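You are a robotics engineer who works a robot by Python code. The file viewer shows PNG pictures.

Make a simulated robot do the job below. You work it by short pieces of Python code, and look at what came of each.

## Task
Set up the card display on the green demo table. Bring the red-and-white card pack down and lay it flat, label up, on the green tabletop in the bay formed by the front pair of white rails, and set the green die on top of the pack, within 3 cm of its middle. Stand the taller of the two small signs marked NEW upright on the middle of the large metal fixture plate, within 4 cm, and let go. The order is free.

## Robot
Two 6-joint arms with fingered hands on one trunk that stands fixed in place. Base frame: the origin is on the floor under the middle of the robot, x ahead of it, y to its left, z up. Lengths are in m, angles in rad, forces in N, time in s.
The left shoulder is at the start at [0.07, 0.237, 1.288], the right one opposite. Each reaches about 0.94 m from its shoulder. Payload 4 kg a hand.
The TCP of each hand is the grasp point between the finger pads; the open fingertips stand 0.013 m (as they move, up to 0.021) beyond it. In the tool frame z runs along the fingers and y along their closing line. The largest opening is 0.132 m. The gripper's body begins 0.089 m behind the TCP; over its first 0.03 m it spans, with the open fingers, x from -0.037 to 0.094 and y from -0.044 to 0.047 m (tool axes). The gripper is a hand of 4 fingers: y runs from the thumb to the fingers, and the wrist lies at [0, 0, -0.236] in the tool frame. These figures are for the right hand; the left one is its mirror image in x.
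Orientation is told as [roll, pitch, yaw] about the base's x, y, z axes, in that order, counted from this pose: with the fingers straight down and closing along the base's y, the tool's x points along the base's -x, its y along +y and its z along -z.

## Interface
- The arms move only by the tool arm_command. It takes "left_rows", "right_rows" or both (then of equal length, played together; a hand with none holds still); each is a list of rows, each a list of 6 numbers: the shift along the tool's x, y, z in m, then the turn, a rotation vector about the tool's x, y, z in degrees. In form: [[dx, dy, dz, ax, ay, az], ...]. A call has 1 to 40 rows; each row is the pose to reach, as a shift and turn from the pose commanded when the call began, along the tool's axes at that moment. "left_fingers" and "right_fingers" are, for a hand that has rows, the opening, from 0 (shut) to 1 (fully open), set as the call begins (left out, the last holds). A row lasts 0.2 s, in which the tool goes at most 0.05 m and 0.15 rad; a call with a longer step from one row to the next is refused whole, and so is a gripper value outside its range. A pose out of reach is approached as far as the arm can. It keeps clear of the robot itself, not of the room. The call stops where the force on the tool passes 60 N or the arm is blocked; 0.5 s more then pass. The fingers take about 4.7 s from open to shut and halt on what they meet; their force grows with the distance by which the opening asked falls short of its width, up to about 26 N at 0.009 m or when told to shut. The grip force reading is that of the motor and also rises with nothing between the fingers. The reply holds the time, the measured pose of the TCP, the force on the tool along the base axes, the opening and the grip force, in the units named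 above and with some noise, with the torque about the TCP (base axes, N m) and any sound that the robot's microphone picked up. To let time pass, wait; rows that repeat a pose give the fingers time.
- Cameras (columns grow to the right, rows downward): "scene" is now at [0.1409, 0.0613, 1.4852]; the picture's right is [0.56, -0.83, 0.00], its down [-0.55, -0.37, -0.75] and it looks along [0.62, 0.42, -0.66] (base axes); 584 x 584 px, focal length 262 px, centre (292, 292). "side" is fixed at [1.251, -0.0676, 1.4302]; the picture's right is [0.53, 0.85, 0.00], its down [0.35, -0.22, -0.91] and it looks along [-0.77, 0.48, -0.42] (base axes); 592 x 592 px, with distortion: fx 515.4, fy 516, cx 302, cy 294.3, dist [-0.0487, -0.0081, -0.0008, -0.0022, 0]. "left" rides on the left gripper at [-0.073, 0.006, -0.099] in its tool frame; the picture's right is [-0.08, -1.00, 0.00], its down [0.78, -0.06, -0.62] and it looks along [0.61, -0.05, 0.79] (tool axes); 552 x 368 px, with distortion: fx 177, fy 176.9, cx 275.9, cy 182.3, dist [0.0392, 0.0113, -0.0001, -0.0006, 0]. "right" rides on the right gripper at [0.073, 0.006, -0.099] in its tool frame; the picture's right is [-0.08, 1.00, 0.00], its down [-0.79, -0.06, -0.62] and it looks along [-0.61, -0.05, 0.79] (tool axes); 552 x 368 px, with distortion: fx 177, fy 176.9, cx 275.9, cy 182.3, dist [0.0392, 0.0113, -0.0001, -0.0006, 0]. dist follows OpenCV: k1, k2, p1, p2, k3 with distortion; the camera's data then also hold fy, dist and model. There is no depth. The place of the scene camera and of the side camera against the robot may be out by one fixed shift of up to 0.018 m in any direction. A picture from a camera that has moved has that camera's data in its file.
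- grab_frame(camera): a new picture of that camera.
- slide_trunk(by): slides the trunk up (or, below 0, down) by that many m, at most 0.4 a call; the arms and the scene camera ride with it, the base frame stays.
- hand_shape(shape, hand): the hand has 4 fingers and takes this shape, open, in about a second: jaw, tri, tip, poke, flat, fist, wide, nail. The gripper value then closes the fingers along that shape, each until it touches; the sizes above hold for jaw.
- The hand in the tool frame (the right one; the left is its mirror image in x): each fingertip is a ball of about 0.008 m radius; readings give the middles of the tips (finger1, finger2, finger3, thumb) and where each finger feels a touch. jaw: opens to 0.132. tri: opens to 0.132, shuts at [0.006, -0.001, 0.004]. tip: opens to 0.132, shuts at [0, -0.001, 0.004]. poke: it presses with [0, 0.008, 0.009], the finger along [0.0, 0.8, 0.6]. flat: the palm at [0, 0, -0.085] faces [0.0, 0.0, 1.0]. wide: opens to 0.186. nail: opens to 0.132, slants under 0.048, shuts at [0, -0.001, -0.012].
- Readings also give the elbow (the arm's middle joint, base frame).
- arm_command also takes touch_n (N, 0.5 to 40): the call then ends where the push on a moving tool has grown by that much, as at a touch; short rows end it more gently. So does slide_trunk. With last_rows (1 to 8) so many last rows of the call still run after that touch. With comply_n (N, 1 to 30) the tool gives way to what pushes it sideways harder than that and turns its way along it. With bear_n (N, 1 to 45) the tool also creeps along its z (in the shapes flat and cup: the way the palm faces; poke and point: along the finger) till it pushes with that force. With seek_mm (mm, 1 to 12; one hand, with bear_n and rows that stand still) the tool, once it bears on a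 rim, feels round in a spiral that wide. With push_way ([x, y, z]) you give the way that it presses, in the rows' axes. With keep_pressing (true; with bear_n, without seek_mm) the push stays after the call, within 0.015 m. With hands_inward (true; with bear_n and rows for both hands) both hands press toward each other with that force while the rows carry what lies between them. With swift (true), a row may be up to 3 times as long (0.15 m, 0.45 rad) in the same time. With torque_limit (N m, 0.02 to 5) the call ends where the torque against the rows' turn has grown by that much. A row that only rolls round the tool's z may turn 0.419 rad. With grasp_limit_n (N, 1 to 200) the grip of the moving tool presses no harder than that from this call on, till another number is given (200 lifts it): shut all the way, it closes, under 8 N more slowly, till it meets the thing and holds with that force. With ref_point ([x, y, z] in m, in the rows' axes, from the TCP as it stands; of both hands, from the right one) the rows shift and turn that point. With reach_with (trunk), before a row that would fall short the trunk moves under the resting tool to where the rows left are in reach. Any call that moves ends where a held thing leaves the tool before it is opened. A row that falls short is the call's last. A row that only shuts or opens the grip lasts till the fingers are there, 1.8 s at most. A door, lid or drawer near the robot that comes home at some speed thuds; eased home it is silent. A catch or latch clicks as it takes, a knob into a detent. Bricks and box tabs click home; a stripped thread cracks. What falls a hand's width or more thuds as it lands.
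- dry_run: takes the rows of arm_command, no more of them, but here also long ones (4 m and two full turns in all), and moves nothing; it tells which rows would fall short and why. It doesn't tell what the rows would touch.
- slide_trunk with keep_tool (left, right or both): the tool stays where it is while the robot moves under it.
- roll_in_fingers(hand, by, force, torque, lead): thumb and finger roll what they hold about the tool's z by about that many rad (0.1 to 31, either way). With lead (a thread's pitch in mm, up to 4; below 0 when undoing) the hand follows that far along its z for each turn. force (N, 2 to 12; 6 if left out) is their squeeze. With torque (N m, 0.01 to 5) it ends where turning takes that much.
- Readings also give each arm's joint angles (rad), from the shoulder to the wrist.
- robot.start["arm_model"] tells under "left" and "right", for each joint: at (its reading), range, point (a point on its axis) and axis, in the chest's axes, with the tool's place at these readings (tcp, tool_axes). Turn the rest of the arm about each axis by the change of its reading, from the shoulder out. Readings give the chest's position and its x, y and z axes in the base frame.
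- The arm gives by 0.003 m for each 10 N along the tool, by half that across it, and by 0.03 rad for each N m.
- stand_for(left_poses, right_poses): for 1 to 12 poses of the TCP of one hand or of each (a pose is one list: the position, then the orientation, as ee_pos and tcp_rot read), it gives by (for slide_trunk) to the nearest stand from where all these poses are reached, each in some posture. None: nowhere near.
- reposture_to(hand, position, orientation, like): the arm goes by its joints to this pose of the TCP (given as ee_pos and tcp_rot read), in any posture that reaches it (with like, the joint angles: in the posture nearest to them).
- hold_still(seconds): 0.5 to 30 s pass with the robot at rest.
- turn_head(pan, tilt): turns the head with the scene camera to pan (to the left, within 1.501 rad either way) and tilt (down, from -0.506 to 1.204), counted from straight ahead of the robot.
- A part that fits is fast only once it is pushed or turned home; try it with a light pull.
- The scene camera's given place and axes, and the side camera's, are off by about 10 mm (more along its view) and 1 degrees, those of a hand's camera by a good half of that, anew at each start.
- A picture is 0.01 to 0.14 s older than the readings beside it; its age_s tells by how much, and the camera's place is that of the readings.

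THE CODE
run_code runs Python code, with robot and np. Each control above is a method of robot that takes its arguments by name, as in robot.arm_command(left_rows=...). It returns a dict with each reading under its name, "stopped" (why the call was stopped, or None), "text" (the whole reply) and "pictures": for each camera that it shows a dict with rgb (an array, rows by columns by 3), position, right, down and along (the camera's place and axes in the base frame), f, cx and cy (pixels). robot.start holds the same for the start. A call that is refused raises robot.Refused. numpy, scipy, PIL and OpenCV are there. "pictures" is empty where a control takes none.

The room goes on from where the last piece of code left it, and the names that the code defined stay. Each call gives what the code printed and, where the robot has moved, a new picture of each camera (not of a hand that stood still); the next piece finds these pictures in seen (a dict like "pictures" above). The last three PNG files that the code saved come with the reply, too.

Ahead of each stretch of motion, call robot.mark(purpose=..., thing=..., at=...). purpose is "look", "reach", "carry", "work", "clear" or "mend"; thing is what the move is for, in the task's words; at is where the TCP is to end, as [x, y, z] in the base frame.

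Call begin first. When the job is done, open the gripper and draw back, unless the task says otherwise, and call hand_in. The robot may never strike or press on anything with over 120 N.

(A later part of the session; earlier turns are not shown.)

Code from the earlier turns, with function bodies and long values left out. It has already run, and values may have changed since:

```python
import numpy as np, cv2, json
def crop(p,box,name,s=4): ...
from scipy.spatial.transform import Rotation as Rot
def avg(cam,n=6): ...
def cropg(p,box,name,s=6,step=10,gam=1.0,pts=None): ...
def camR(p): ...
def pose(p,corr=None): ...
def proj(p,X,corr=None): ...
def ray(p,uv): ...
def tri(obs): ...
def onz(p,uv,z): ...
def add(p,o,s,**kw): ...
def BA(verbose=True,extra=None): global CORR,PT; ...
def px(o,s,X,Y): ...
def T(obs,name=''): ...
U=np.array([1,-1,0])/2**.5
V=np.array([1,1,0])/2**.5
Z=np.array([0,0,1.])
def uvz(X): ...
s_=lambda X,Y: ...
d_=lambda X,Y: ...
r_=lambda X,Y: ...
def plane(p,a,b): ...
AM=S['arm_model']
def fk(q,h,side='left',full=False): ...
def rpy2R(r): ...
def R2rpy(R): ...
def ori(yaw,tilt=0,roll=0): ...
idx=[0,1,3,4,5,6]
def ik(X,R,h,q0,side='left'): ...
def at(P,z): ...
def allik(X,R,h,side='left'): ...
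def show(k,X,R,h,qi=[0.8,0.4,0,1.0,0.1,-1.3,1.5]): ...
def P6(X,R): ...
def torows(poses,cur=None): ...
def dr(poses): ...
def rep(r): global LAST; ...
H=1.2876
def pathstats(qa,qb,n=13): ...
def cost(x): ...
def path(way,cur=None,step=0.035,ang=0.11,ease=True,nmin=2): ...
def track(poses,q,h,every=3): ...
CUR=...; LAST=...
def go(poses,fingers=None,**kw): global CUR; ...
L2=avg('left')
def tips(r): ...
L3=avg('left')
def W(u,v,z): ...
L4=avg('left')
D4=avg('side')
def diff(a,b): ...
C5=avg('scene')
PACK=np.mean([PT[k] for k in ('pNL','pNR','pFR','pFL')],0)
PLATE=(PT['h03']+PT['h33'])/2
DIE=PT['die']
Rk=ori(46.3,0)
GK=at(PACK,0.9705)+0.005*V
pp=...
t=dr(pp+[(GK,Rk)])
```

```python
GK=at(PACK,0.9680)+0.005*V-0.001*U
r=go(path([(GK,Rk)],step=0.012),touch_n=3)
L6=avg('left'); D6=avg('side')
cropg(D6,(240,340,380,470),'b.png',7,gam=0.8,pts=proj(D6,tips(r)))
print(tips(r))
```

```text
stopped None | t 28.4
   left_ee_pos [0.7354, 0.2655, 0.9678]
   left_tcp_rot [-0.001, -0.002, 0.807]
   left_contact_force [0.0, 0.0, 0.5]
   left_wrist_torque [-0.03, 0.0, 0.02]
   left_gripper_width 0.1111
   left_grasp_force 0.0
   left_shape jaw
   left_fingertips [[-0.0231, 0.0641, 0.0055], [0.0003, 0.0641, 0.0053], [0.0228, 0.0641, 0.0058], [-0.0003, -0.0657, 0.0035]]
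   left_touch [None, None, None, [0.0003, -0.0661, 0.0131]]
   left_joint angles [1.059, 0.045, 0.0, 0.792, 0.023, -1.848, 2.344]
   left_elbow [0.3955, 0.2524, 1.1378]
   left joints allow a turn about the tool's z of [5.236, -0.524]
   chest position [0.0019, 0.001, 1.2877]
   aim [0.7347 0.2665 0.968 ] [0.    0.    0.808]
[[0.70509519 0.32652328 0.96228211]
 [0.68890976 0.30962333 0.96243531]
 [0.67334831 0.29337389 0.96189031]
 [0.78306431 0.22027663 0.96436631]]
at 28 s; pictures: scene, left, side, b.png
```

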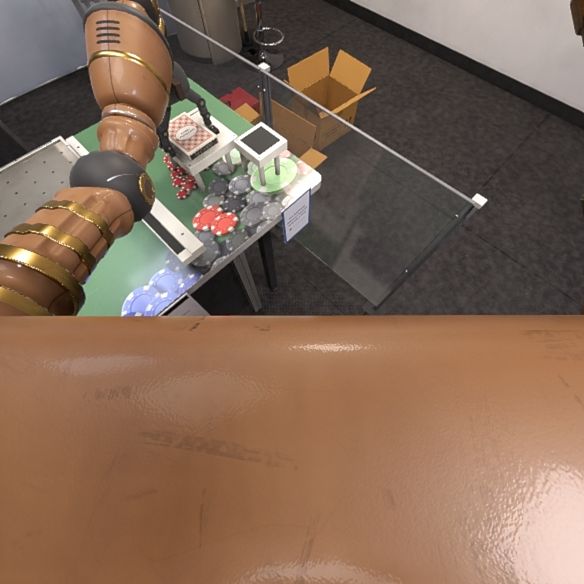

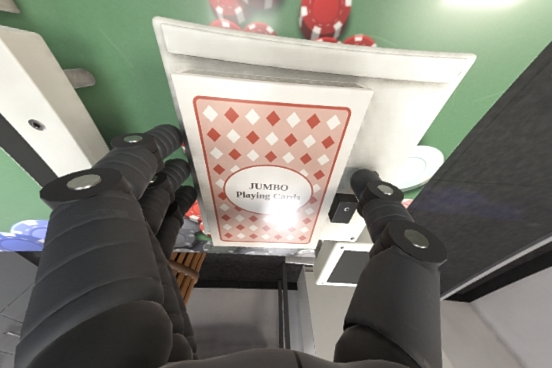

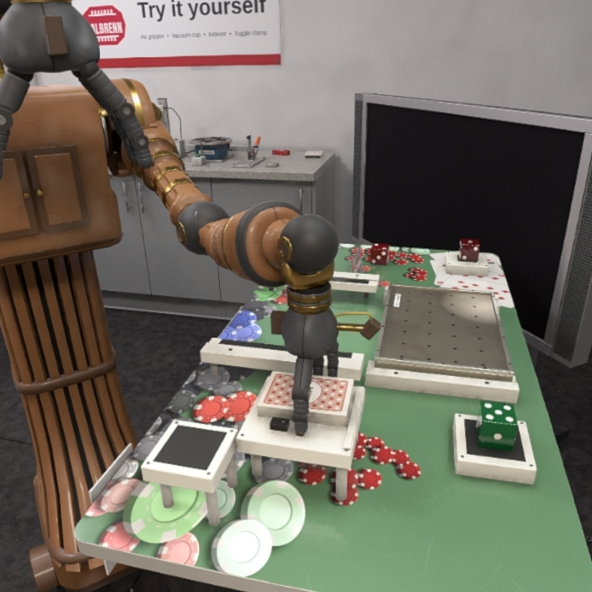

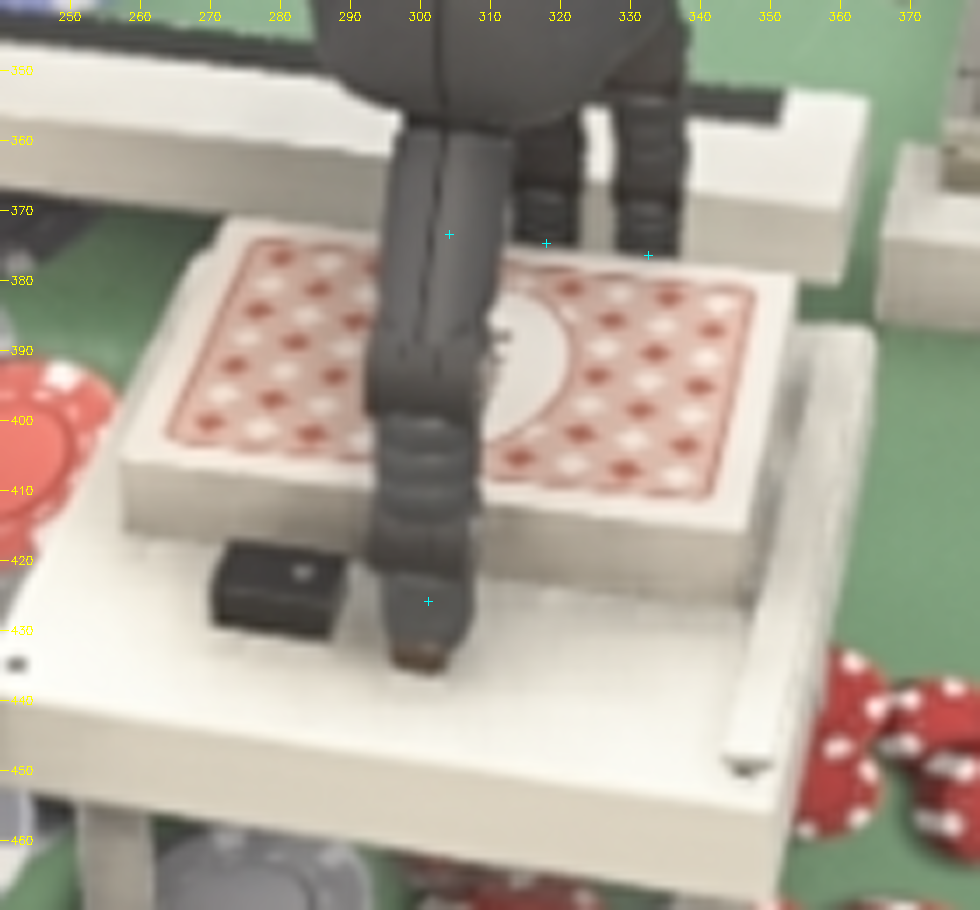

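```python
GK=GK+0.0011*Z
r=go([(GK,Rk)]*5,fingers=0.0)
L7=avg('left')
tc=r.get('left_touch')
if tc and all(t is not None for t in tc) and r['left_gripper_width']>0.08:
    BAYP=W(-0.035,0.635,0.86)
    robot.mark(purpose='carry',thing='the red-and-white card pack',at=[float(v) for v in at(BAYP+0.005*V,0.874)])
    r=go([(GK+z*Z,Rk) for z in (0.003,0.008,0.013,0.016)])
    L8=avg('left'); D8=avg('side')
    cropg(D8,(240,330,380,460),'b.png',7,gam=0.8)
    cropg(np.hstack([L7['rgb'][:,130:430],L8['rgb'][:,130:430]]),(0,0,600,300),'a.png',2,step=50)
```

```text
stopped None | t 30.1
   left_ee_pos [0.735, 0.2662, 0.9685]
   left_tcp_rot [0.0, -0.004, 0.807]
   left_contact_force [0.8, 0.9, 0.3]
   left_mean force [-0.12, -0.03, 0.63]
   left_wrist_torque [0.07, 0.06, 0.01]
   left_gripper_width 0.0851
   left_grasp_force 26.0
   left_shape jaw
   left_fingertips [[-0.0237, 0.0508, 0.0057], [-0.0006, 0.0499, 0.0055], [0.024, 0.0506, 0.0043], [-0.0002, -0.0527, 0.0025]]
   left_touch [[-0.0225, 0.0456, 0.0072], [-0.0005, 0.0454, 0.0063], [0.0227, 0.045, 0.0062], [-0.0001, -0.0464, 0.0024]]
   left_joint angles [1.061, 0.047, 0.0, 0.792, 0.021, -1.85, 2.344]
   left_elbow [0.3973, 0.254, 1.141]
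   left joints allow a turn about the tool's z of [5.236, -0.524]
   chest position [0.0019, 0.0009, 1.2877]
  * right_mean force [-0.13, -0.12, -0.23]
   aim [0.7347 0.2665 0.9691] [0.    0.    0.808]
stopped None | t 31.3
   left_ee_pos [0.736, 0.2662, 0.9864]
   left_tcp_rot [0.002, -0.001, 0.807]
   left_contact_force [0.5, -0.7, -2.0]
   left_wrist_torque [0.02, -0.02, -0.01]
   left_gripper_width 0.0809
   left_grasp_force 25.8
   left_shape jaw
   left_fingertips [[-0.0235, 0.0489, 0.0048], [-0.0002, 0.0484, 0.0049], [0.0229, 0.0487, 0.0054], [-0.0001, -0.0513, 0.0041]]
   left_touch [[-0.0232, 0.0437, 0.0048], [-0.0001, 0.0437, 0.0051], [0.0228, 0.0435, 0.0045], [-0.0005, -0.0462, 0.0021]]
   left_joint angles [1.079, 0.047, 0.0, 0.808, 0.023, -1.887, 2.342]
   left_elbow [0.4013, 0.2554, 1.1481]
   left joints allow a turn about the tool's z of [5.236, -0.524]
   chest position [0.0022, 0.0012, 1.2877]
   aim [0.7347 0.2665 0.9851] [0.    0.    0.808]
at 31 s; pictures: scene, left, side, b.png, a.png
```

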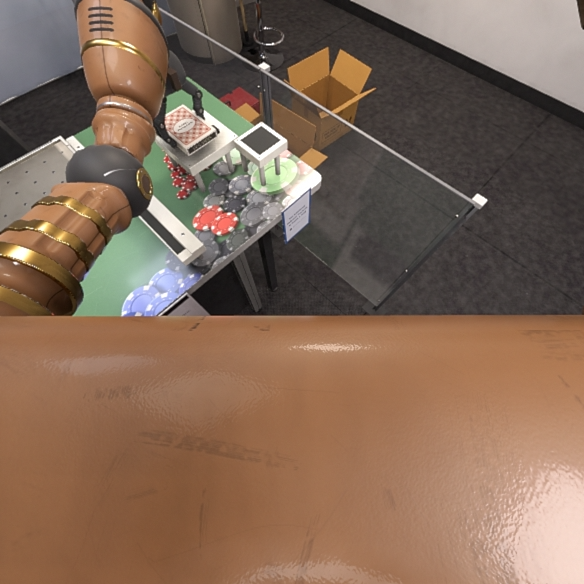

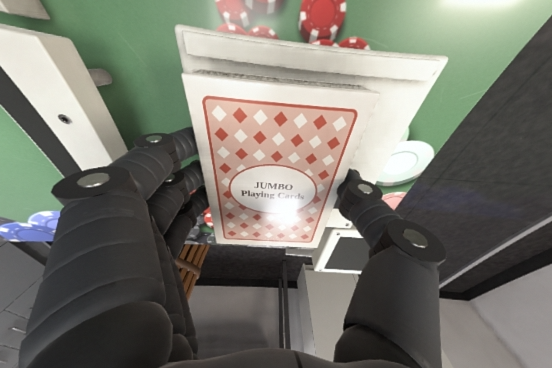

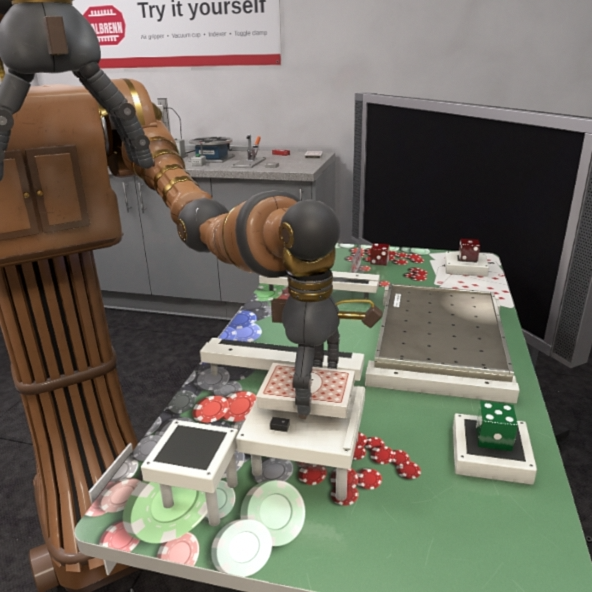

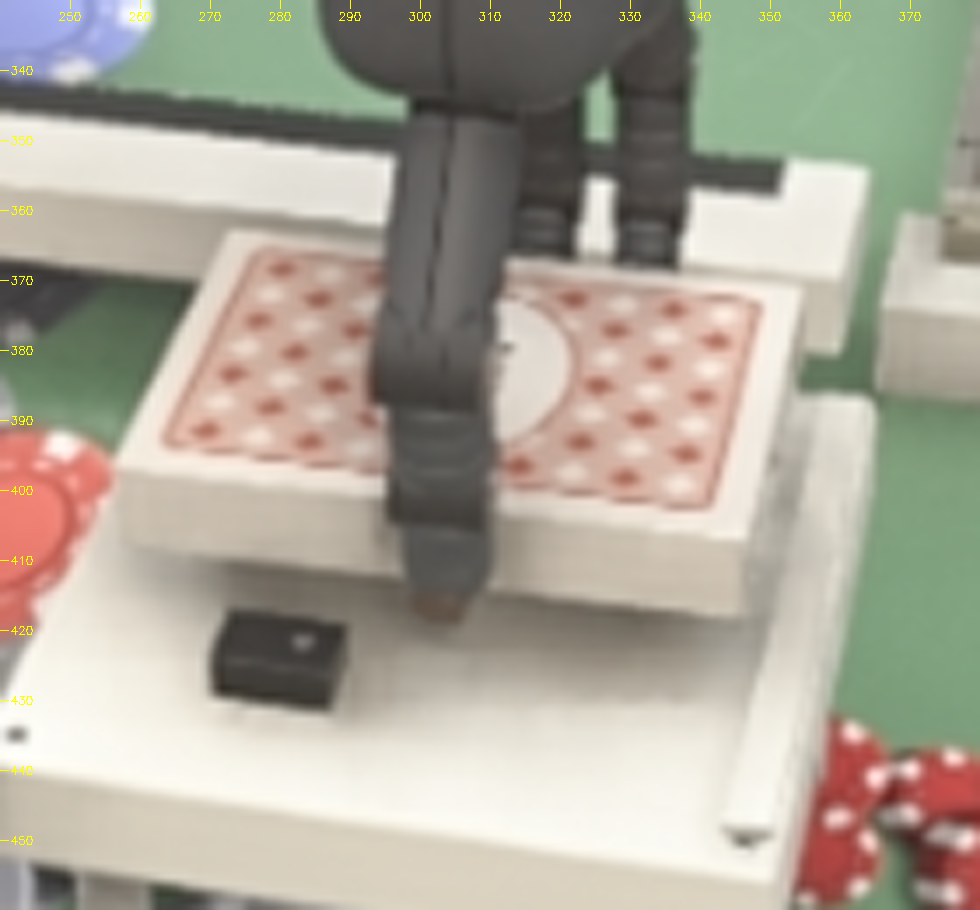

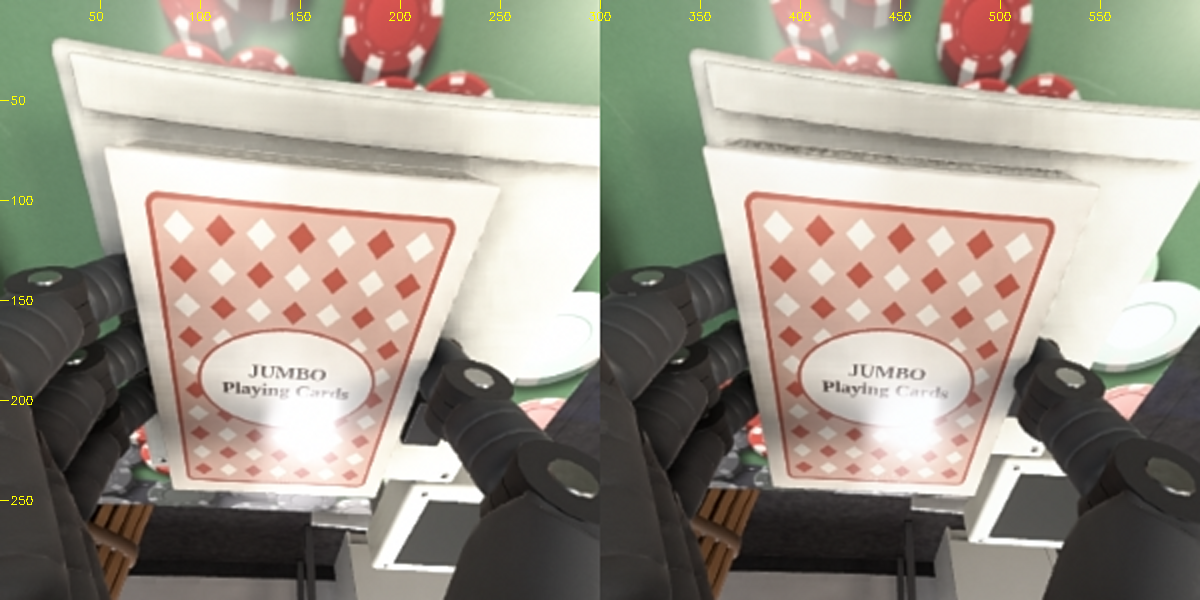

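```python
Rb=ori(45.5,0)
GB=at(BAYP+0.005*V,0.874)
way=[(W(0.27,0.712,0.995),ori(46,3)),(W(0.15,0.70,0.985),ori(46,5)),(W(0.02,0.66,0.965),ori(45.5,2)),(GB+0.05*Z+0.006*U,Rb),(GB+0.014*Z,Rb)]
pp=path(way,step=0.025)
qe,w=track(pp,np.array(LAST['left_joint angles']),H,2); t=dr(pp+[(GB-0.004*Z,Rb)]); print(t)
if t.startswith('every'):
    r=go(pp)
```

```text
0 [0.729 0.273 0.987] [ 1.05  0.06  0.    0.86  0.03 -1.91  2.34] 0.0 el [0.4  0.26 1.14] wr [0.73 0.27 1.22]
    2 [0.702 0.305 0.995] [ 0.94  0.11  0.    1.09  0.04 -2.01  2.3 ] 0.0 el [0.38 0.28 1.1 ] wr [0.69 0.3  1.23]
    4 [0.666 0.339 0.993] [ 0.84  0.19  0.    1.24  0.1  -2.01  2.28] 0.0214 el [0.35 0.3  1.08] wr [0.66 0.33 1.22]
    6 [0.628 0.37  0.989] [ 0.7   0.3   0.    1.43  0.23 -2.01  2.3 ] 0.0357 el [0.31 0.34 1.05] wr [0.62 0.37 1.2 ]
    8 [0.587 0.398 0.983] [ 0.53  0.47  0.    1.63  0.45 -2.01  2.39] 0.0399 el [0.26 0.4  1.03] wr [0.56 0.4  1.2 ]
    10 [0.543 0.423 0.978] [ 0.39  0.66  0.    1.78  0.7  -2.01  2.51] 0.0315 el [0.21 0.46 1.04] wr [0.51 0.43 1.2 ]
    12 [0.499 0.444 0.97 ] [ 0.3   0.8   0.    1.86  0.86 -2.01  2.59] 0.0122 el [0.17 0.49 1.06] wr [0.48 0.44 1.2 ]
    14 [0.456 0.463 0.952] [ 0.15  0.96  0.    1.91  1.01 -1.91  2.66] 0.0 el [0.13 0.53 1.09] wr [0.45 0.46 1.19]
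    16 [0.43  0.475 0.915] [-0.02  1.07  0.    1.92  1.09 -1.72  2.67] 0.0 el [0.1  0.55 1.12] wr [0.43 0.47 1.15]
    18 [0.428 0.477 0.888] [-0.05  1.03  0.    1.89  1.03 -1.69  2.64] 0.0 el [0.09 0.54 1.1 ] wr [0.43 0.48 1.12]
n 19 err 0.0399 jump 0.13 margin 0.0
left hand would fall short: row 4, 5, 6, 7, 8, 9, 10, 11, 12, 13, 14, 15, 16, 17, 18, 19, 20 (row 4: joint 5 at its end (1 is at the shoulder); short by 0.023 m and 0.017 rad; another posture of the arm reaches the last pose; with reach_with the robot looks for a place from which the rows are in reach)
at 31 s; pictures: scene, side
```

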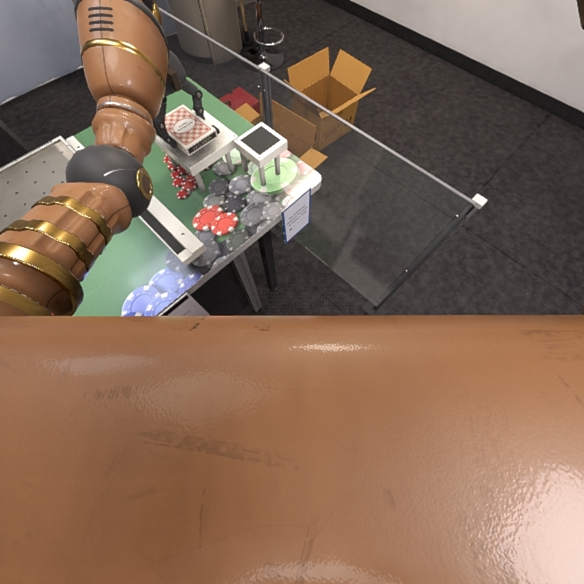

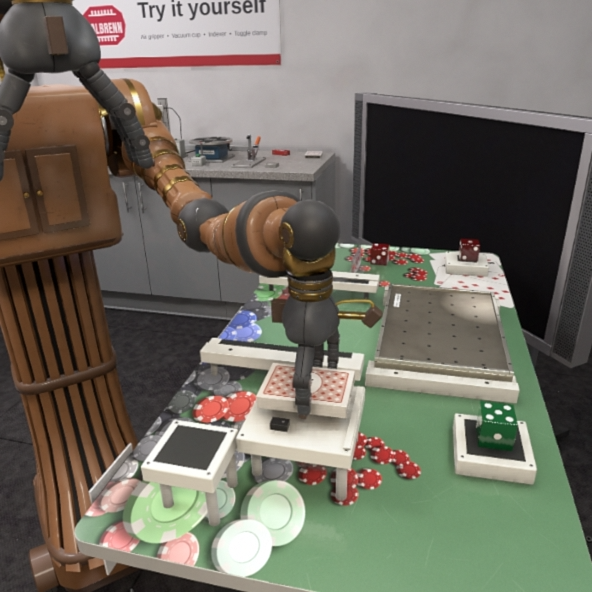

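```python
def lean(R,az,a):
    d=np.array([np.cos(np.radians(az)),np.sin(np.radians(az)),0]); ax=np.cross(-Z,d)
    return Rot.from_rotvec(ax*np.radians(a)).as_matrix()@R
for k in (1.0,1.25):
    way=[(W(0.275,0.715,0.997),lean(Rk,10,8*k)),(W(0.2,0.715,0.995),lean(Rk,0,14*k)),(W(0.11,0.705,0.982),lean(Rb,-10,14*k)),(W(0.015,0.67,0.96),lean(Rb,-25,6*k)),(GB+0.05*Z+0.006*U,Rb),(GB+0.014*Z,Rb)]
    pp=path(way,step=0.025)
    qe,w=track(pp,np.array(LAST['left_joint angles']),H,2); t=dr(pp+[(GB-0.004*Z,Rb)]); print(t)
    if t.startswith('every'):
        r=go(pp); break
```

```text
0 [0.73  0.273 0.988] [ 1.04  0.06  0.    0.88  0.03 -1.91  2.34] 0.0 el [0.39 0.26 1.13] wr [0.73 0.27 1.22]
    2 [0.706 0.304 0.997] [ 0.89  0.12  0.    1.19  0.07 -1.97  2.32] 0.0 el [0.37 0.28 1.09] wr [0.68 0.3  1.23]
    4 [0.674 0.339 0.996] [ 0.76  0.23  0.    1.42  0.2  -1.99  2.34] 0.0 el [0.33 0.32 1.06] wr [0.63 0.34 1.23]
    6 [0.639 0.371 0.994] [ 0.64  0.36  0.    1.59  0.37 -1.99  2.39] 0.0 el [0.29 0.36 1.04] wr [0.58 0.37 1.22]
    8 [0.603 0.402 0.988] [ 0.53  0.51  0.    1.69  0.56 -1.96  2.45] 0.0 el [0.26 0.41 1.04] wr [0.55 0.41 1.22]
    10 [0.565 0.428 0.98 ] [ 0.42  0.67  0.    1.77  0.75 -1.92  2.51] 0.0 el [0.21 0.46 1.04] wr [0.51 0.44 1.21]
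    12 [0.522 0.449 0.971] [ 0.31  0.82  0.    1.82  0.91 -1.89  2.57] 0.0 el [0.17 0.5  1.07] wr [0.49 0.46 1.2 ]
    14 [0.48  0.464 0.958] [ 0.18  0.97  0.    1.87  1.06 -1.81  2.63] 0.0 el [0.14 0.53 1.09] wr [0.46 0.47 1.19]
    16 [0.437 0.471 0.933] [ 0.01  1.09  0.    1.93  1.13 -1.72  2.69] 0.0 el [0.1  0.55 1.12] wr [0.43 0.47 1.17]
    18 [0.428 0.476 0.897] [-0.04  1.05  0.    1.9   1.06 -1.69  2.65] 0.0 el [0.09 0.55 1.11] wr [0.43 0.48 1.13]
    19 [0.428 0.477 0.888] [-0.05  1.03  0.    1.89  1.03 -1.69  2.64] 0.0 el [0.09 0.54 1.1 ] wr [0.43 0.48 1.12]
n 20 err 0.0 jump 0.17 margin 0.01
every row is in reach
stopped None | t 35.9
   left_ee_pos [0.4266, 0.4786, 0.8876]
   left_tcp_rot [0.002, -0.004, 0.795]
   left_contact_force [-0.3, -0.7, -1.5]
   left_wrist_torque [-0.01, 0.0, 0.03]
   left_gripper_width 0.0809
   left_grasp_force 25.9
   left_shape jaw
   left_fingertips [[-0.0235, 0.0489, 0.0048], [-0.0002, 0.0484, 0.0049], [0.0229, 0.0487, 0.0054], [-0.0001, -0.0513, 0.0041]]
   left_touch [[-0.023, 0.044, 0.0052], [0.0007, 0.0434, 0.005], [0.0225, 0.0434, 0.0041], [0.0003, -0.0465, 0.0019]]
   left_joint angles [-0.058, 1.037, 0.0, 1.894, 1.04, -1.677, 2.639]
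   left_elbow [0.0922, 0.5423, 1.1023]
   left joints allow a turn about the tool's z of [5.585, -0.349]
   chest position [-0.0004, 0.0012, 1.2873]
   aim [0.4278 0.4773 0.888 ] [0.    0.    0.794]
at 36 s; pictures: scene, left, side
```

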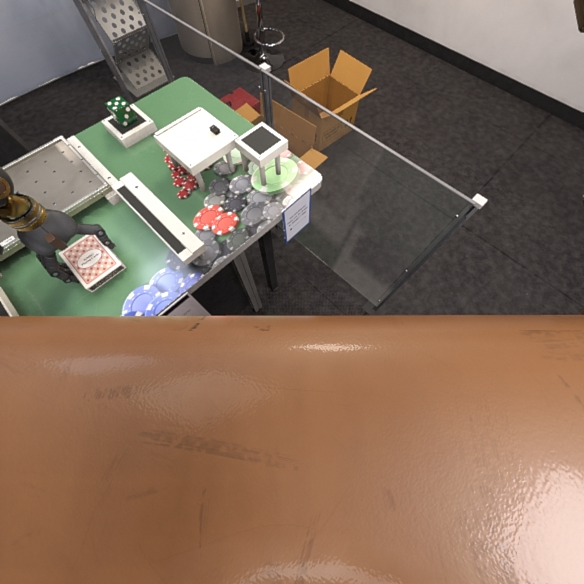

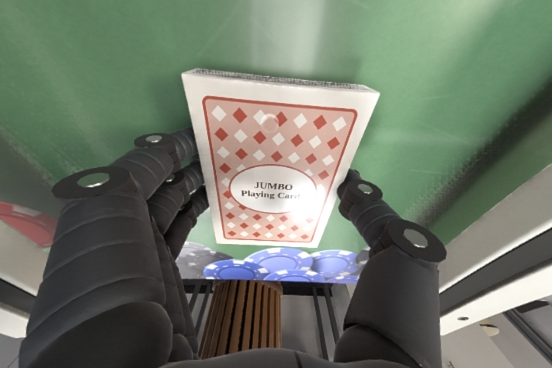

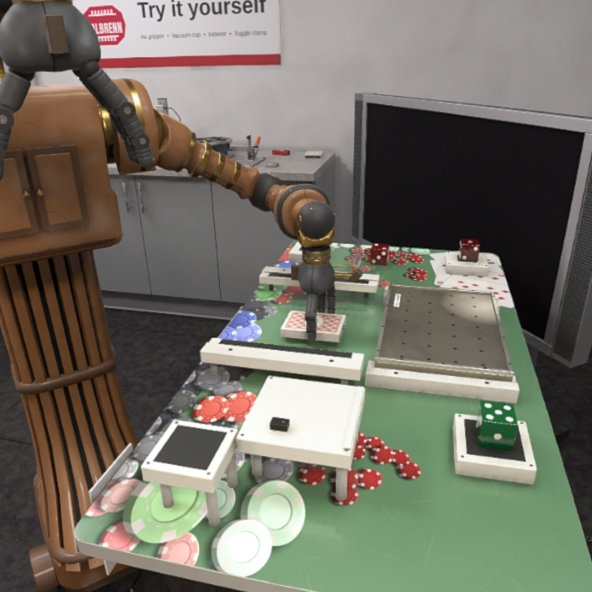

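```python
r=go([(at(GB,z),Rb) for z in (0.883,0.879,0.877,0.875,0.8735,0.872,0.8705,0.869,0.8675)],touch_n=3)
if r['stopped'] and r['left_ee_pos'][2]<0.877:
    robot.mark(purpose='clear',thing='the red-and-white card pack',at=[float(v) for v in at(GB,0.94)])
    r=go([(CUR[0]+0.0008*Z,Rb)]*4,fingers=0.82)
```

```text
stopped stopped in row 6 (left hand): the force on the tool changed by as much as was asked; the commanded pose now lies on the row's line, as far along as the tool got | t 37.6
   left_ee_pos [0.4292, 0.4779, 0.8734]
   left_tcp_rot [0.002, -0.002, 0.795]
   left_contact_force [0.2, 0.1, -0.9]
   left_wrist_torque [-0.06, 0.04, -0.03]
   left_gripper_width 0.0809
   left_grasp_force 25.8
   left_shape jaw
   left_fingertips [[-0.0235, 0.0489, 0.0048], [-0.0002, 0.0484, 0.0049], [0.0229, 0.0487, 0.0054], [-0.0001, -0.0513, 0.0041]]
   left_touch [[-0.023, 0.0438, 0.0048], [0.0002, 0.0448, 0.0041], [0.023, 0.0443, 0.0052], [0.0006, -0.0464, 0.002]]
   left_joint angles [-0.056, 0.991, 0.0, 1.873, 0.997, -1.681, 2.618]
   left_elbow [0.092, 0.5381, 1.093]
   left joints allow a turn about the tool's z of [5.585, -0.349]
   chest position [0.0003, -0.0001, 1.2886]
  * stopped in row 6 (left hand) the force on the tool changed by as much as was asked; the commanded pose now lies on the row's line, as far along as the tool got
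   aim [0.4278 0.4773 0.8675] [0.    0.    0.794]
stopped None | t 39.2
   left_ee_pos [0.4263, 0.4761, 0.8738]
   left_tcp_rot [-0.002, 0.002, 0.791]
   left_contact_force [-0.4, -0.5, -0.4]
   left_mean force [-0.14, 0.08, -0.05]
   left_wrist_torque [0.01, -0.02, 0.01]
   left_gripper_width 0.1067
   left_grasp_force 0.0
   left_shape jaw
   left_fingertips [[-0.0235, 0.0626, 0.0055], [-0.0002, 0.0613, 0.0044], [0.0233, 0.0617, 0.0061], [0.0001, -0.0643, 0.0045]]
   left_joint angles [-0.059, 1.0, 0.0, 1.871, 1.009, -1.674, 2.62]
   left_elbow [0.0887, 0.538, 1.0931]
   left joints allow a turn about the tool's z of [5.585, -0.349]
   chest position [-0.002, -0.0005, 1.2878]
  * right_mean force [0.17, 0.06, -0.02]
   aim [0.4292 0.4779 0.8742] [0.    0.    0.794]
at 39 s; pictures: scene, left, side
```

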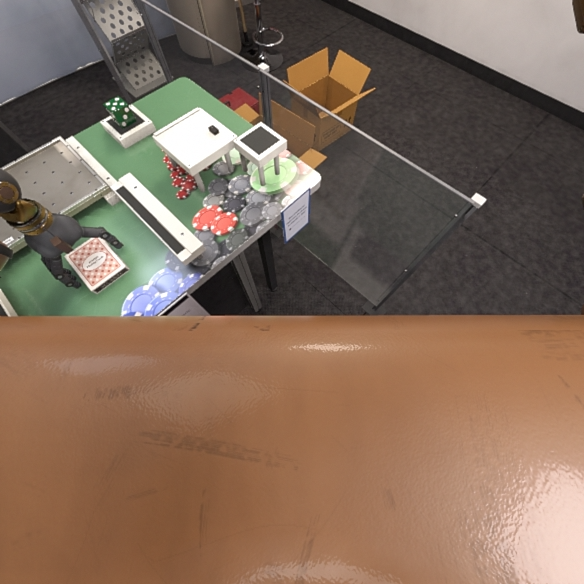

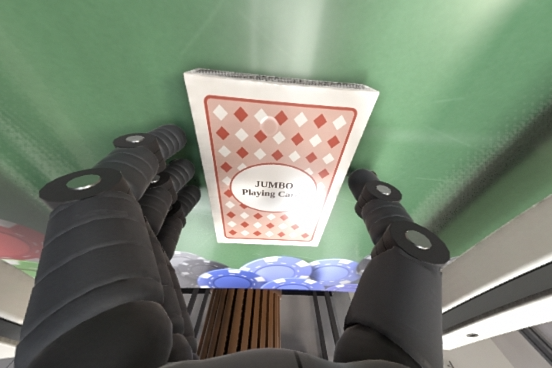

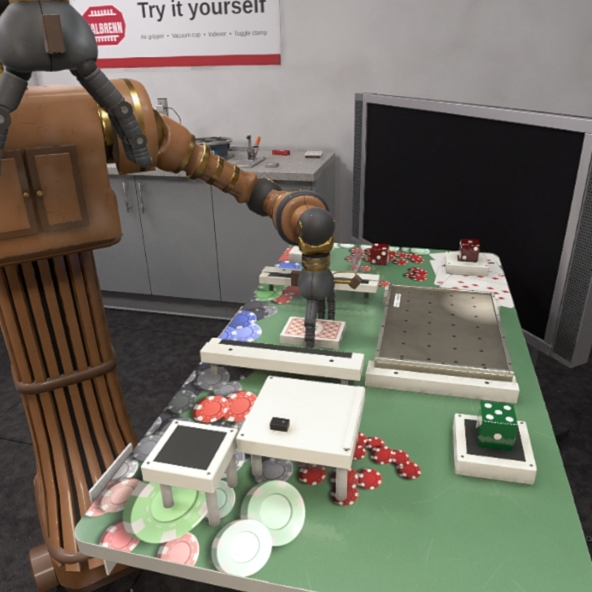

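```python
PK=at(np.array([0.4273,0.4768,0])-0.004*V,0.8785)
BOX={'table':([-0.68,0.428,0.83],[0.575,1.085,0.86]),'railR':([0.112,0.468,0.86],[0.178,0.752,0.92]),'railL':([-0.277,0.465,0.86],[-0.21,0.748,0.92]),
'plate':([-0.28,0.775,0.86],[0.14,1.04,0.912]),'stand':([0.274,0.626,0.86],[0.428,0.783,0.967]),'small':([0.41,0.528,0.86],[0.506,0.623,0.956]),
'diestand':([0.224,0.928,0.86],[0.333,1.037,0.891]),'sign2':([-0.46,0.66,0.86],[-0.35,0.71,0.93]),'poster':([-0.16,0.42,0.66],[0.08,0.43,0.865]),'tag':([0.39,0.425,0.74],[0.5,0.435,0.88]),
'cab':([-0.45,0.5,0],[0.30,1.05,0.84]),'leg':([0.37,0.53,0],[0.45,0.6,0.84]),'glass':([0.71,0.02,0],[0.77,1.6,0.91]),'floor':([-3,-3,-1],[3,3,0.0])}
def boxd(X,b):
    p=np.array([X@U,X@V,X[2]]); lo,hi=np.array(b[0]),np.array(b[1]); d=np.maximum(lo-p,p-hi)
    return np.linalg.norm(np.maximum(d,0))+min(d.max(),0)
def spheres(q,h,side='left'):
    X,R,P=fk(q,h,side,True); sg=-1 if side=='left' else 1; o=[]
    o.append(('shoulder',P[1],0.095))
    for s,r_ in ((.3,.06),(.5,.05),(.75,.045),(1,.052)): o.append(('upper' if s<1 else 'elbow',P[1]+(P[3]-P[1])*s,r_))
    for s,r_ in ((.2,.04),(.4,.048),(.6,.058),(.75,.058),(1,.04)): o.append(('fore' if s<1 else 'wrist',P[3]+(P[5]-P[3])*s,r_))
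    o+= [('palm',X-0.125*R[:,2],0.047),('neck',X-0.18*R[:,2],0.035),('cam',X+R@[sg*0.078,0,-0.107],0.022)]
    return o
def clear(q,h,side='left'):
    return min((round(boxd(X,b)-r_,3),n,k) for n,X,r_ in spheres(q,h,side) for k,b in BOX.items())
def track(poses,q,h,every=3,side='left'):
    rg=np.array(AM[side]['range'])[idx]; worst=0;jump=0;mar=9;cl=(9,)
    for i,(X,R) in enumerate(poses):
        qn,e=ik(X,R,h,q,side); jump=max(jump,np.abs(qn-q).max()); q=qn; worst=max(worst,e)
        mar=min(mar,(q[idx]-rg[:,0]).min(),(rg[:,1]-q[idx]).min()); c=clear(q,h,side); cl=min(cl,c)
        if every and (i%every==0 or i==len(poses)-1):
            P=fk(q,h,side,True)[2]; print('   ',i,X.round(3),q[idx].round(2),round(e,4),'el',P[3].round(2),'wr',P[5].round(2),float(c[0]),c[1:])
    print('n',len(poses),'err',round(worst,4),'jump',round(jump,2),'margin',round(mar,2),cl); return q,worst
Rd=ori(44,56)
GD=at(DIE,0.919)-Rd@np.array([-0.009,0,0.005]); print(GD)
dh=-0.09
PD=GD-0.065*V+0.05*Z
pp=path([(CUR[0]+0.04*Z,Rb),(W(0.03,0.70,0.99),ori(45,16)),(W(0.15,0.80,1.04),ori(44,38)),(PD-dh*Z,Rd)],step=0.032)
q1,w=track(pp,np.array(LAST['left_joint angles']),H,3); print(dr(pp))
q2,w=track(path([(GD,Rd)],cur=(PD,Rd)),q1,H+dh,3)
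Re=ori(60,56); GE=at(PK,0.8785+0.0285)-Re@np.array([-0.009,0,0.005])
for zz in (0.98,):
    p3=path([(GD+0.03*Z-0.005*V,Rd),(W(0.2,0.91,zz),ori(48,56)),(W(0.06,0.77,zz),ori(58,56)),(GE+0.05*Z+0.015*V+0.01*U,Re),(GE,Re)],cur=(GD,Rd))
    q3,w=track(p3,q2,H+dh,2)
```

```text
[0.88532059 0.49183917 0.91433463]
    0 [0.429 0.478 0.886] [-0.04  1.01  1.88  1.02 -1.69  2.63] 0.0 el [0.09 0.54 1.1 ] wr [0.43 0.48 1.12] 0.076 ('cam', 'plate')
    3 [0.456 0.477 0.954] [ 0.07  1.05  1.98  1.   -1.78  2.7 ] 0.0 el [0.11 0.55 1.11] wr [0.43 0.46 1.19] 0.144 ('cam', 'plate')
    6 [0.54  0.472 1.002] [ 0.37  0.71  1.91  0.51 -1.98  2.46] 0.0 el [0.2  0.47 1.05] wr [0.48 0.42 1.22] 0.075 ('elbow', 'railL')
    9 [0.628 0.464 1.031] [ 0.54  0.45  1.77  0.07 -1.88  2.23] 0.0 el [0.26 0.39 1.03] wr [0.54 0.38 1.23] 0.108 ('elbow', 'railL')
    12 [0.717 0.456 1.046] [ 0.67  0.27  1.54 -0.22 -1.62  2.15] 0.0 el [0.31 0.33 1.04] wr [0.6  0.34 1.22] 0.123 ('elbow', 'poster')
    15 [0.807 0.448 1.054] [ 0.84  0.16  1.19 -0.44 -1.29  2.22] 0.0 el [0.35 0.29 1.07] wr [0.67 0.32 1.2 ] 0.117 ('elbow', 'railR')
    17 [0.839 0.446 1.054] [ 0.91  0.13  1.02 -0.53 -1.16  2.28] 0.0 el [0.37 0.28 1.09] wr [0.7  0.31 1.19] 0.112 ('palm', 'stand')
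n 18 err 0.0 jump 0.17 margin 0.02 (np.float64(0.075), 'elbow', 'railL')
every row is in reach
    0 [0.845 0.451 0.959] [ 0.92  0.14  0.98 -0.53 -1.13  2.29] 0.0 el [0.37 0.29 1.01] wr [0.7  0.32 1.09] 0.021 ('palm', 'stand')
    3 [0.88  0.487 0.92 ] [ 1.12  0.17  0.48 -0.62 -0.86  2.44] 0.0 el [0.4  0.3  1.07] wr [0.74 0.35 1.05] 0.029 ('neck', 'stand')
    4 [0.885 0.492 0.914] [ 1.21  0.17  0.29 -0.68 -0.76  2.53] 0.0 el [0.41 0.3  1.1 ] wr [0.74 0.36 1.05] 0.029 ('neck', 'stand')
n 5 err 0.0 jump 0.2 margin 0.25 (np.float64(0.02), 'palm', 'stand')
    0 [0.885 0.49  0.928] [ 1.16  0.17  0.41 -0.63 -0.83  2.46] 0.0 el [0.41 0.3  1.09] wr [0.74 0.35 1.06] 0.038 ('neck', 'stand')
    2 [0.858 0.493 0.964] [ 1.02  0.19  0.8  -0.52 -1.06  2.32] 0.0 el [0.39 0.3  1.04] wr [0.72 0.35 1.1 ] 0.05 ('palm', 'stand')
    4 [0.783 0.502 0.98 ] [ 0.79  0.25  1.27 -0.43 -1.3   2.25] 0.0 el [0.34 0.32 0.98] wr [0.65 0.36 1.11] 0.063 ('palm', 'stand')
    6 [0.717 0.502 0.98 ] [ 0.63  0.29  1.55 -0.42 -1.47  2.26] 0.0 el [0.3  0.34 0.94] wr [0.59 0.35 1.11] 0.025 ('elbow', 'poster')
    8 [0.649 0.502 0.98 ] [ 0.49  0.34  1.79 -0.41 -1.62  2.3 ] 0.0 el [0.26 0.36 0.91] wr [0.54 0.34 1.11] -0.002 ('elbow', 'poster')
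    10 [0.582 0.502 0.98 ] [ 0.35  0.42  2.01 -0.38 -1.76  2.37] 0.0 el [0.21 0.38 0.9 ] wr [0.48 0.34 1.11] -0.015 ('elbow', 'poster')
    12 [0.508 0.489 0.974] [ 0.16  0.53  2.25 -0.32 -1.88  2.47] 0.0 el [0.15 0.42 0.9 ] wr [0.41 0.32 1.11] -0.006 ('elbow', 'poster')
    14 [0.446 0.472 0.957] [-0.02  0.57  2.42 -0.33 -1.94  2.57] 0.0 el [0.1  0.43 0.9 ] wr [0.35 0.3  1.09] 0.015 ('elbow', 'table')
    16 [0.422 0.466 0.916] [-0.18  0.53  2.43 -0.4  -1.83  2.64] 0.0 el [0.05 0.42 0.89] wr [0.32 0.3  1.05] 0.051 ('fore', 'poster')
    17 [0.42  0.466 0.902] [-0.21  0.51  2.42 -0.43 -1.79  2.65] 0.0 el [0.04 0.41 0.89] wr [0.32 0.3  1.03] 0.05 ('fore', 'poster')
n 18 err 0.0 jump 0.27 margin 0.06 (np.float64(-0.017), 'elbow', 'poster')
at 39 s; pictures: scene, side
```

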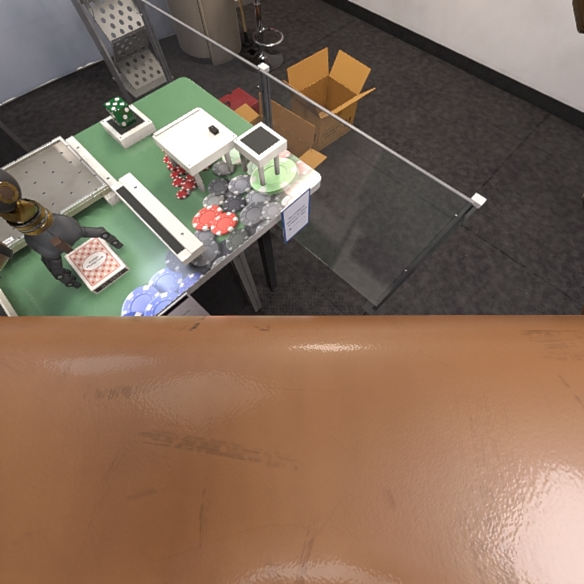

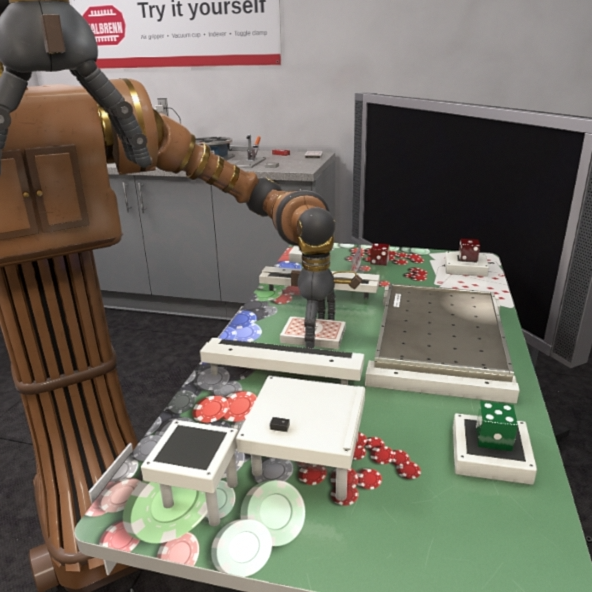

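```python
Rd=ori(43.5,56)
GD=at(DIE,0.919)-Rd@np.array([-0.009,0,0.005])
PD=GD-0.045*V+0.045*Z
Re=ori(54,56); GE=at(PK,0.8785+0.0285)-Re@np.array([-0.009,0,0.005])
p3=path([(W(0.17,0.88,1.005),ori(46,56)),(W(0.04,0.75,0.99),ori(52,56)),(GE+0.05*Z+0.015*V+0.01*U,Re),(GE,Re)],cur=(GD-dh*Z,Rd))
q3,w=track(p3,q2,H,4)
pp=path([(CUR[0]+0.04*Z,Rb),(W(0.03,0.70,0.985),ori(45,18)),(W(0.15,0.81,1.035),ori(44,40)),(PD-dh*Z,Rd)],step=0.032)
q1,w1=track(pp,np.array(LAST['left_joint angles']),H,0); t=dr(pp); print(t)
if w<1e-3 and t.startswith('every'):
    robot.mark(purpose='reach',thing='the green die',at=[float(v) for v in GD])
    r=go(pp,fingers=1.0)
    if not r['stopped']:
        r=robot.hand_shape(shape='tri',hand='left'); rep(r)
```

```text
0 [0.873 0.493 1.004] [ 1.07  0.18  0.56 -0.58 -0.87  2.41] 0.0 el [0.39 0.3  1.15] wr [0.73 0.36 1.14] 0.087 ('palm', 'stand')
    4 [0.748 0.502 1.005] [ 0.6   0.28  1.4  -0.38 -1.25  2.28] 0.0 el [0.29 0.34 1.02] wr [0.61 0.36 1.14] 0.099 ('palm', 'stand')
    8 [0.612 0.502 0.997] [ 0.25  0.42  1.89 -0.31 -1.49  2.4 ] 0.0 el [0.18 0.38 0.98] wr [0.49 0.35 1.13] 0.059 ('elbow', 'railL')
    12 [0.474 0.482 0.972] [-0.16  0.58  2.27 -0.3  -1.62  2.66] 0.0 el [0.05 0.43 0.99] wr [0.36 0.33 1.1 ] 0.087 ('elbow', 'railL')
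    16 [0.419 0.467 0.902] [-0.39  0.46  2.27 -0.48 -1.45  2.75] 0.0 el [-0.02  0.39  0.98] wr [0.3  0.31 1.03] 0.065 ('palm', 'table')
n 17 err 0.0 jump 0.28 margin 0.18 (np.float64(0.05), 'elbow', 'railL')
n 18 err 0.0 jump 0.18 margin 0.05 (np.float64(0.069), 'elbow', 'railL')
every row is in reach
stopped None | t 43.3
   left_ee_pos [0.8526, 0.4595, 1.0503]
   left_tcp_rot [-0.003, -0.97, 0.764]
   left_contact_force [0.9, 0.0, -0.4]
   left_wrist_torque [-0.01, -0.01, 0.01]
   left_gripper_width 0.1317
   left_grasp_force 0.1
   left_shape jaw
   left_fingertips [[-0.0224, 0.0742, 0.0055], [0.0001, 0.074, 0.0047], [0.0234, 0.0742, 0.0058], [0.0002, -0.0761, 0.0035]]
   left_joint angles [0.958, 0.15, 0.0, 0.92, -0.515, -1.108, 2.288]
   left_elbow [0.3763, 0.2877, 1.1118]
   left joints allow a turn about the tool's z of [5.236, -0.698]
   chest position [0.0004, 0.0003, 1.2879]
   aim [0.8534 0.4601 1.0493] [-0.    -0.977  0.759]
stopped None | t 44.2
   left_ee_pos [0.8526, 0.46, 1.0501]
   left_tcp_rot [-0.005, -0.97, 0.766]
   left_contact_force [0.1, 0.4, -0.3]
   left_wrist_torque [-0.02, 0.0, 0.0]
   left_gripper_width 0.1319
   left_grasp_force 0.0
   left_shape tri
   left_fingertips [[-0.0224, 0.0742, 0.0055], [0.0001, 0.074, 0.0047], [0.0222, 0.101, -0.0114], [0.0002, -0.0761, 0.0035]]
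   left_joint angles [0.956, 0.152, 0.0, 0.922, -0.513, -1.11, 2.288]
   left_elbow [0.3782, 0.2902, 1.1077]
   chest position [0.0007, 0.0004, 1.2879]
at 44 s; pictures: scene, left, side
```

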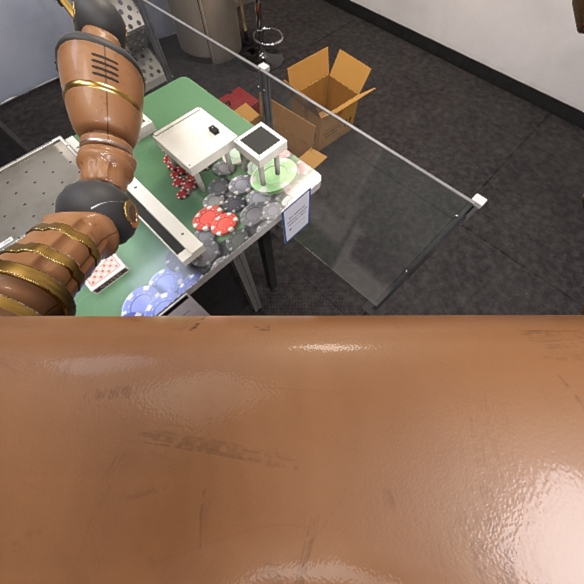

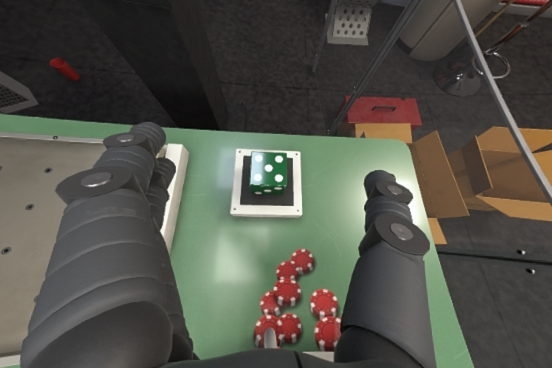

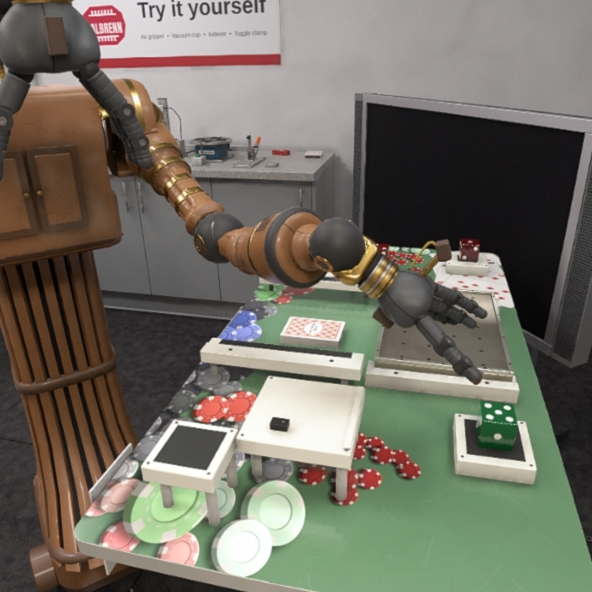

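```python
L9=avg('left'); D9=avg('side'); R9=LAST
cropg(L9,(215,135,320,230),'a.png',9,pts=proj(L9,np.array([PT[k] for k in ('die','dNL','dFL')])))
Xm=np.array(LAST['left_ee_pos']);Rm=rpy2R(LAST['left_tcp_rot'])
g=np.array([Xm+Rm@[x,0,z] for x in (0.04,0.06) for z in (-0.1,-0.12,-0.14,-0.16)])
cropg(D9,(300,210,500,400),'b.png',5,pts=proj(D9,g))
```

```text
at 44 s; pictures: a.png, b.png
```

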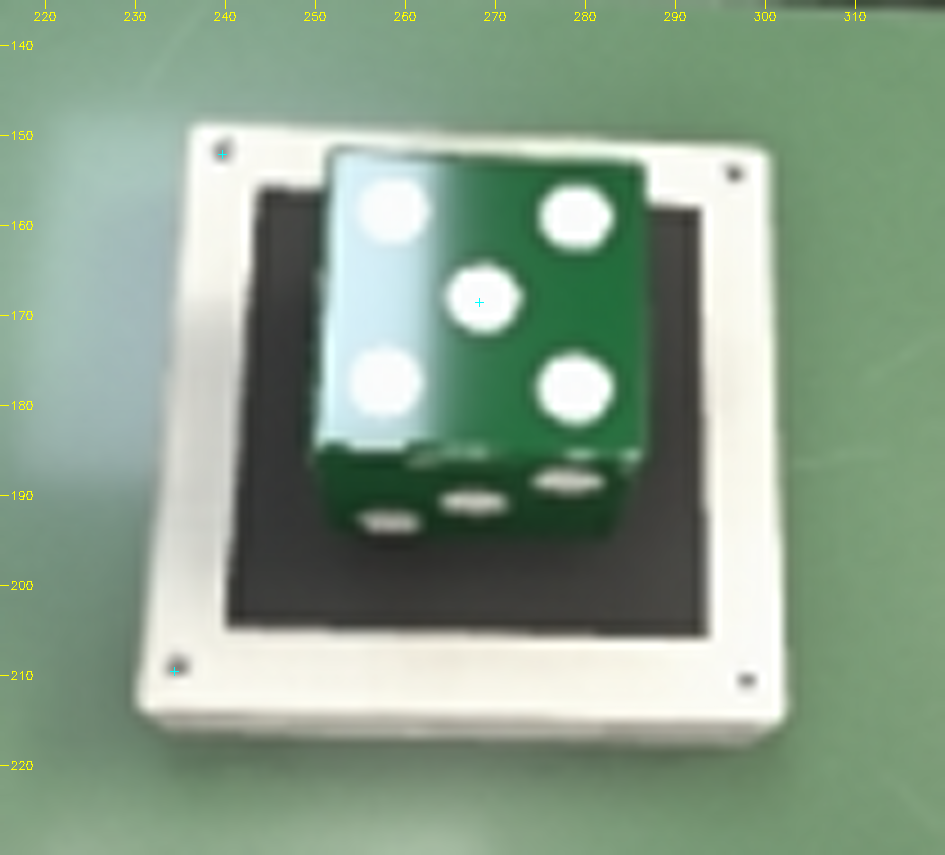

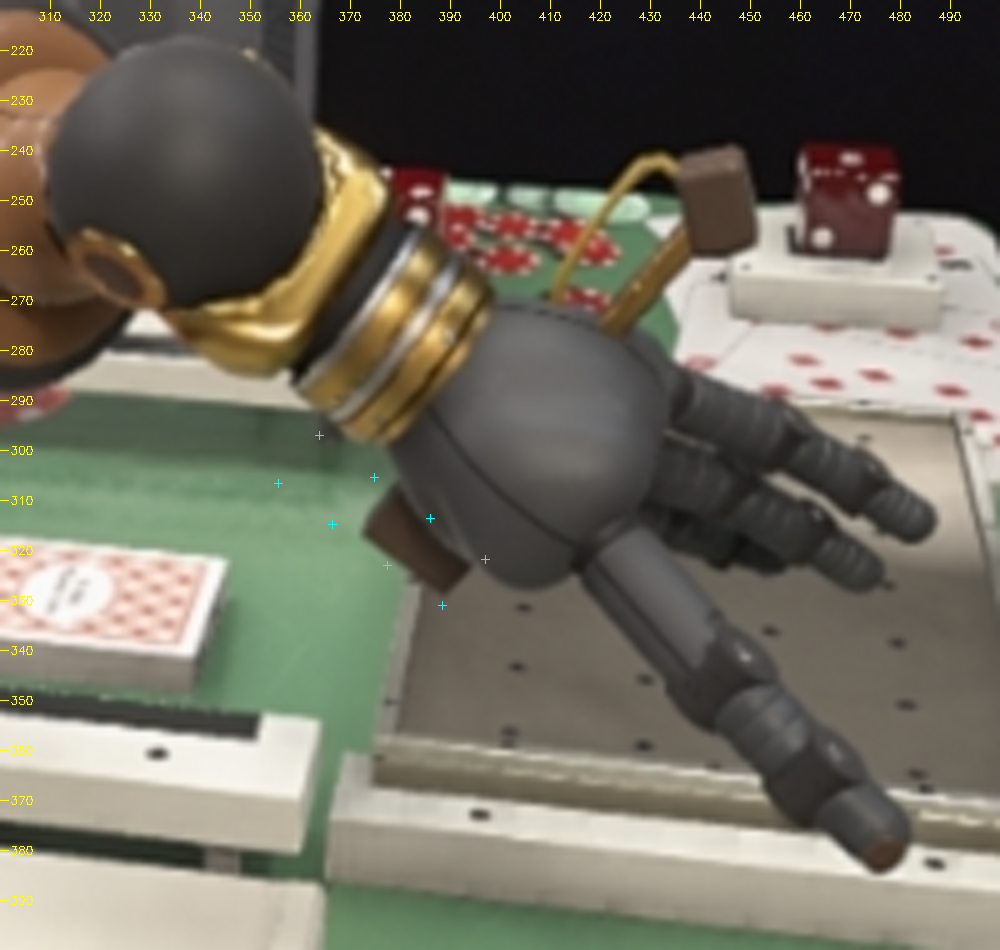

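```python
DIE=onz(L9,px((215,135),9,484,298),0.941)
GD=at(DIE,0.918)-Rd@np.array([-0.009,-0.001,0.005])
def trunk(by,**kw):
    global CUR,H
    r=robot.slide_trunk(by=by,**kw); rep(r); d=r['chest position'][2]-H; H=r['chest position'][2]
    CUR=[CUR[0]+d*Z,CUR[1]]; return r
r=trunk(dh)
pp=path([(GD-0.015*V+0.022*Z,Rd),(GD,Rd)],step=0.013)
t=dr(pp); print(t)
if t.startswith('every') and not r['stopped']:
    r=go(pp,fingers=0.58); print(tips(r))
    D10=avg('side'); cropg(D10,(320,300,550,490),'b.png',5,pts=proj(D10,tips(r)))
```

```text
stopped None | t 45.8
   left_ee_pos [0.8518, 0.4596, 0.9608]
   left_tcp_rot [-0.003, -0.97, 0.766]
   left_contact_force [-0.7, -1.0, 0.3]
   left_wrist_torque [-0.02, 0.0, 0.01]
   left_gripper_width 0.1319
   left_grasp_force 0.0
   left_shape tri
   left_fingertips [[-0.0224, 0.0742, 0.0055], [0.0001, 0.074, 0.0047], [0.0234, 0.1025, -0.0118], [0.0002, -0.0761, 0.0035]]
   left_joint angles [0.958, 0.15, 0.0, 0.92, -0.515, -1.108, 2.288]
   left_elbow [0.3783, 0.2904, 1.022]
   chest position [0.0002, -0.0012, 1.198]
every row is in reach
stopped None | t 47.9
   left_ee_pos [0.8844, 0.4897, 0.9153]
   left_tcp_rot [-0.006, -0.97, 0.761]
   left_contact_force [0.4, 0.1, -0.3]
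   left_wrist_torque [0.01, 0.0, 0.02]
   left_gripper_width 0.0769
   left_grasp_force 0.1
   left_shape tri
   left_fingertips [[-0.0224, 0.0455, 0.0043], [-0.0003, 0.046, 0.0049], [0.0234, 0.1016, -0.0111], [0.0007, -0.048, 0.0031]]
   left_joint angles [1.162, 0.176, 0.0, 0.38, -0.63, -0.801, 2.468]
   left_elbow [0.4055, 0.2988, 1.0894]
   left joints allow a turn about the tool's z of [5.585, -0.524]
   chest position [-0.0002, -0.001, 1.198]
   aim [0.8856 0.4926 0.9133] [-0.    -0.977  0.759]
[[0.86494071 0.53396363 0.93119237]
 [0.85591171 0.52605028 0.91262153]
 [0.79844208 0.54822991 0.90192778]
 [0.91890837 0.45625487 0.91313299]]
at 48 s; pictures: scene, right, left, side, b.png
```

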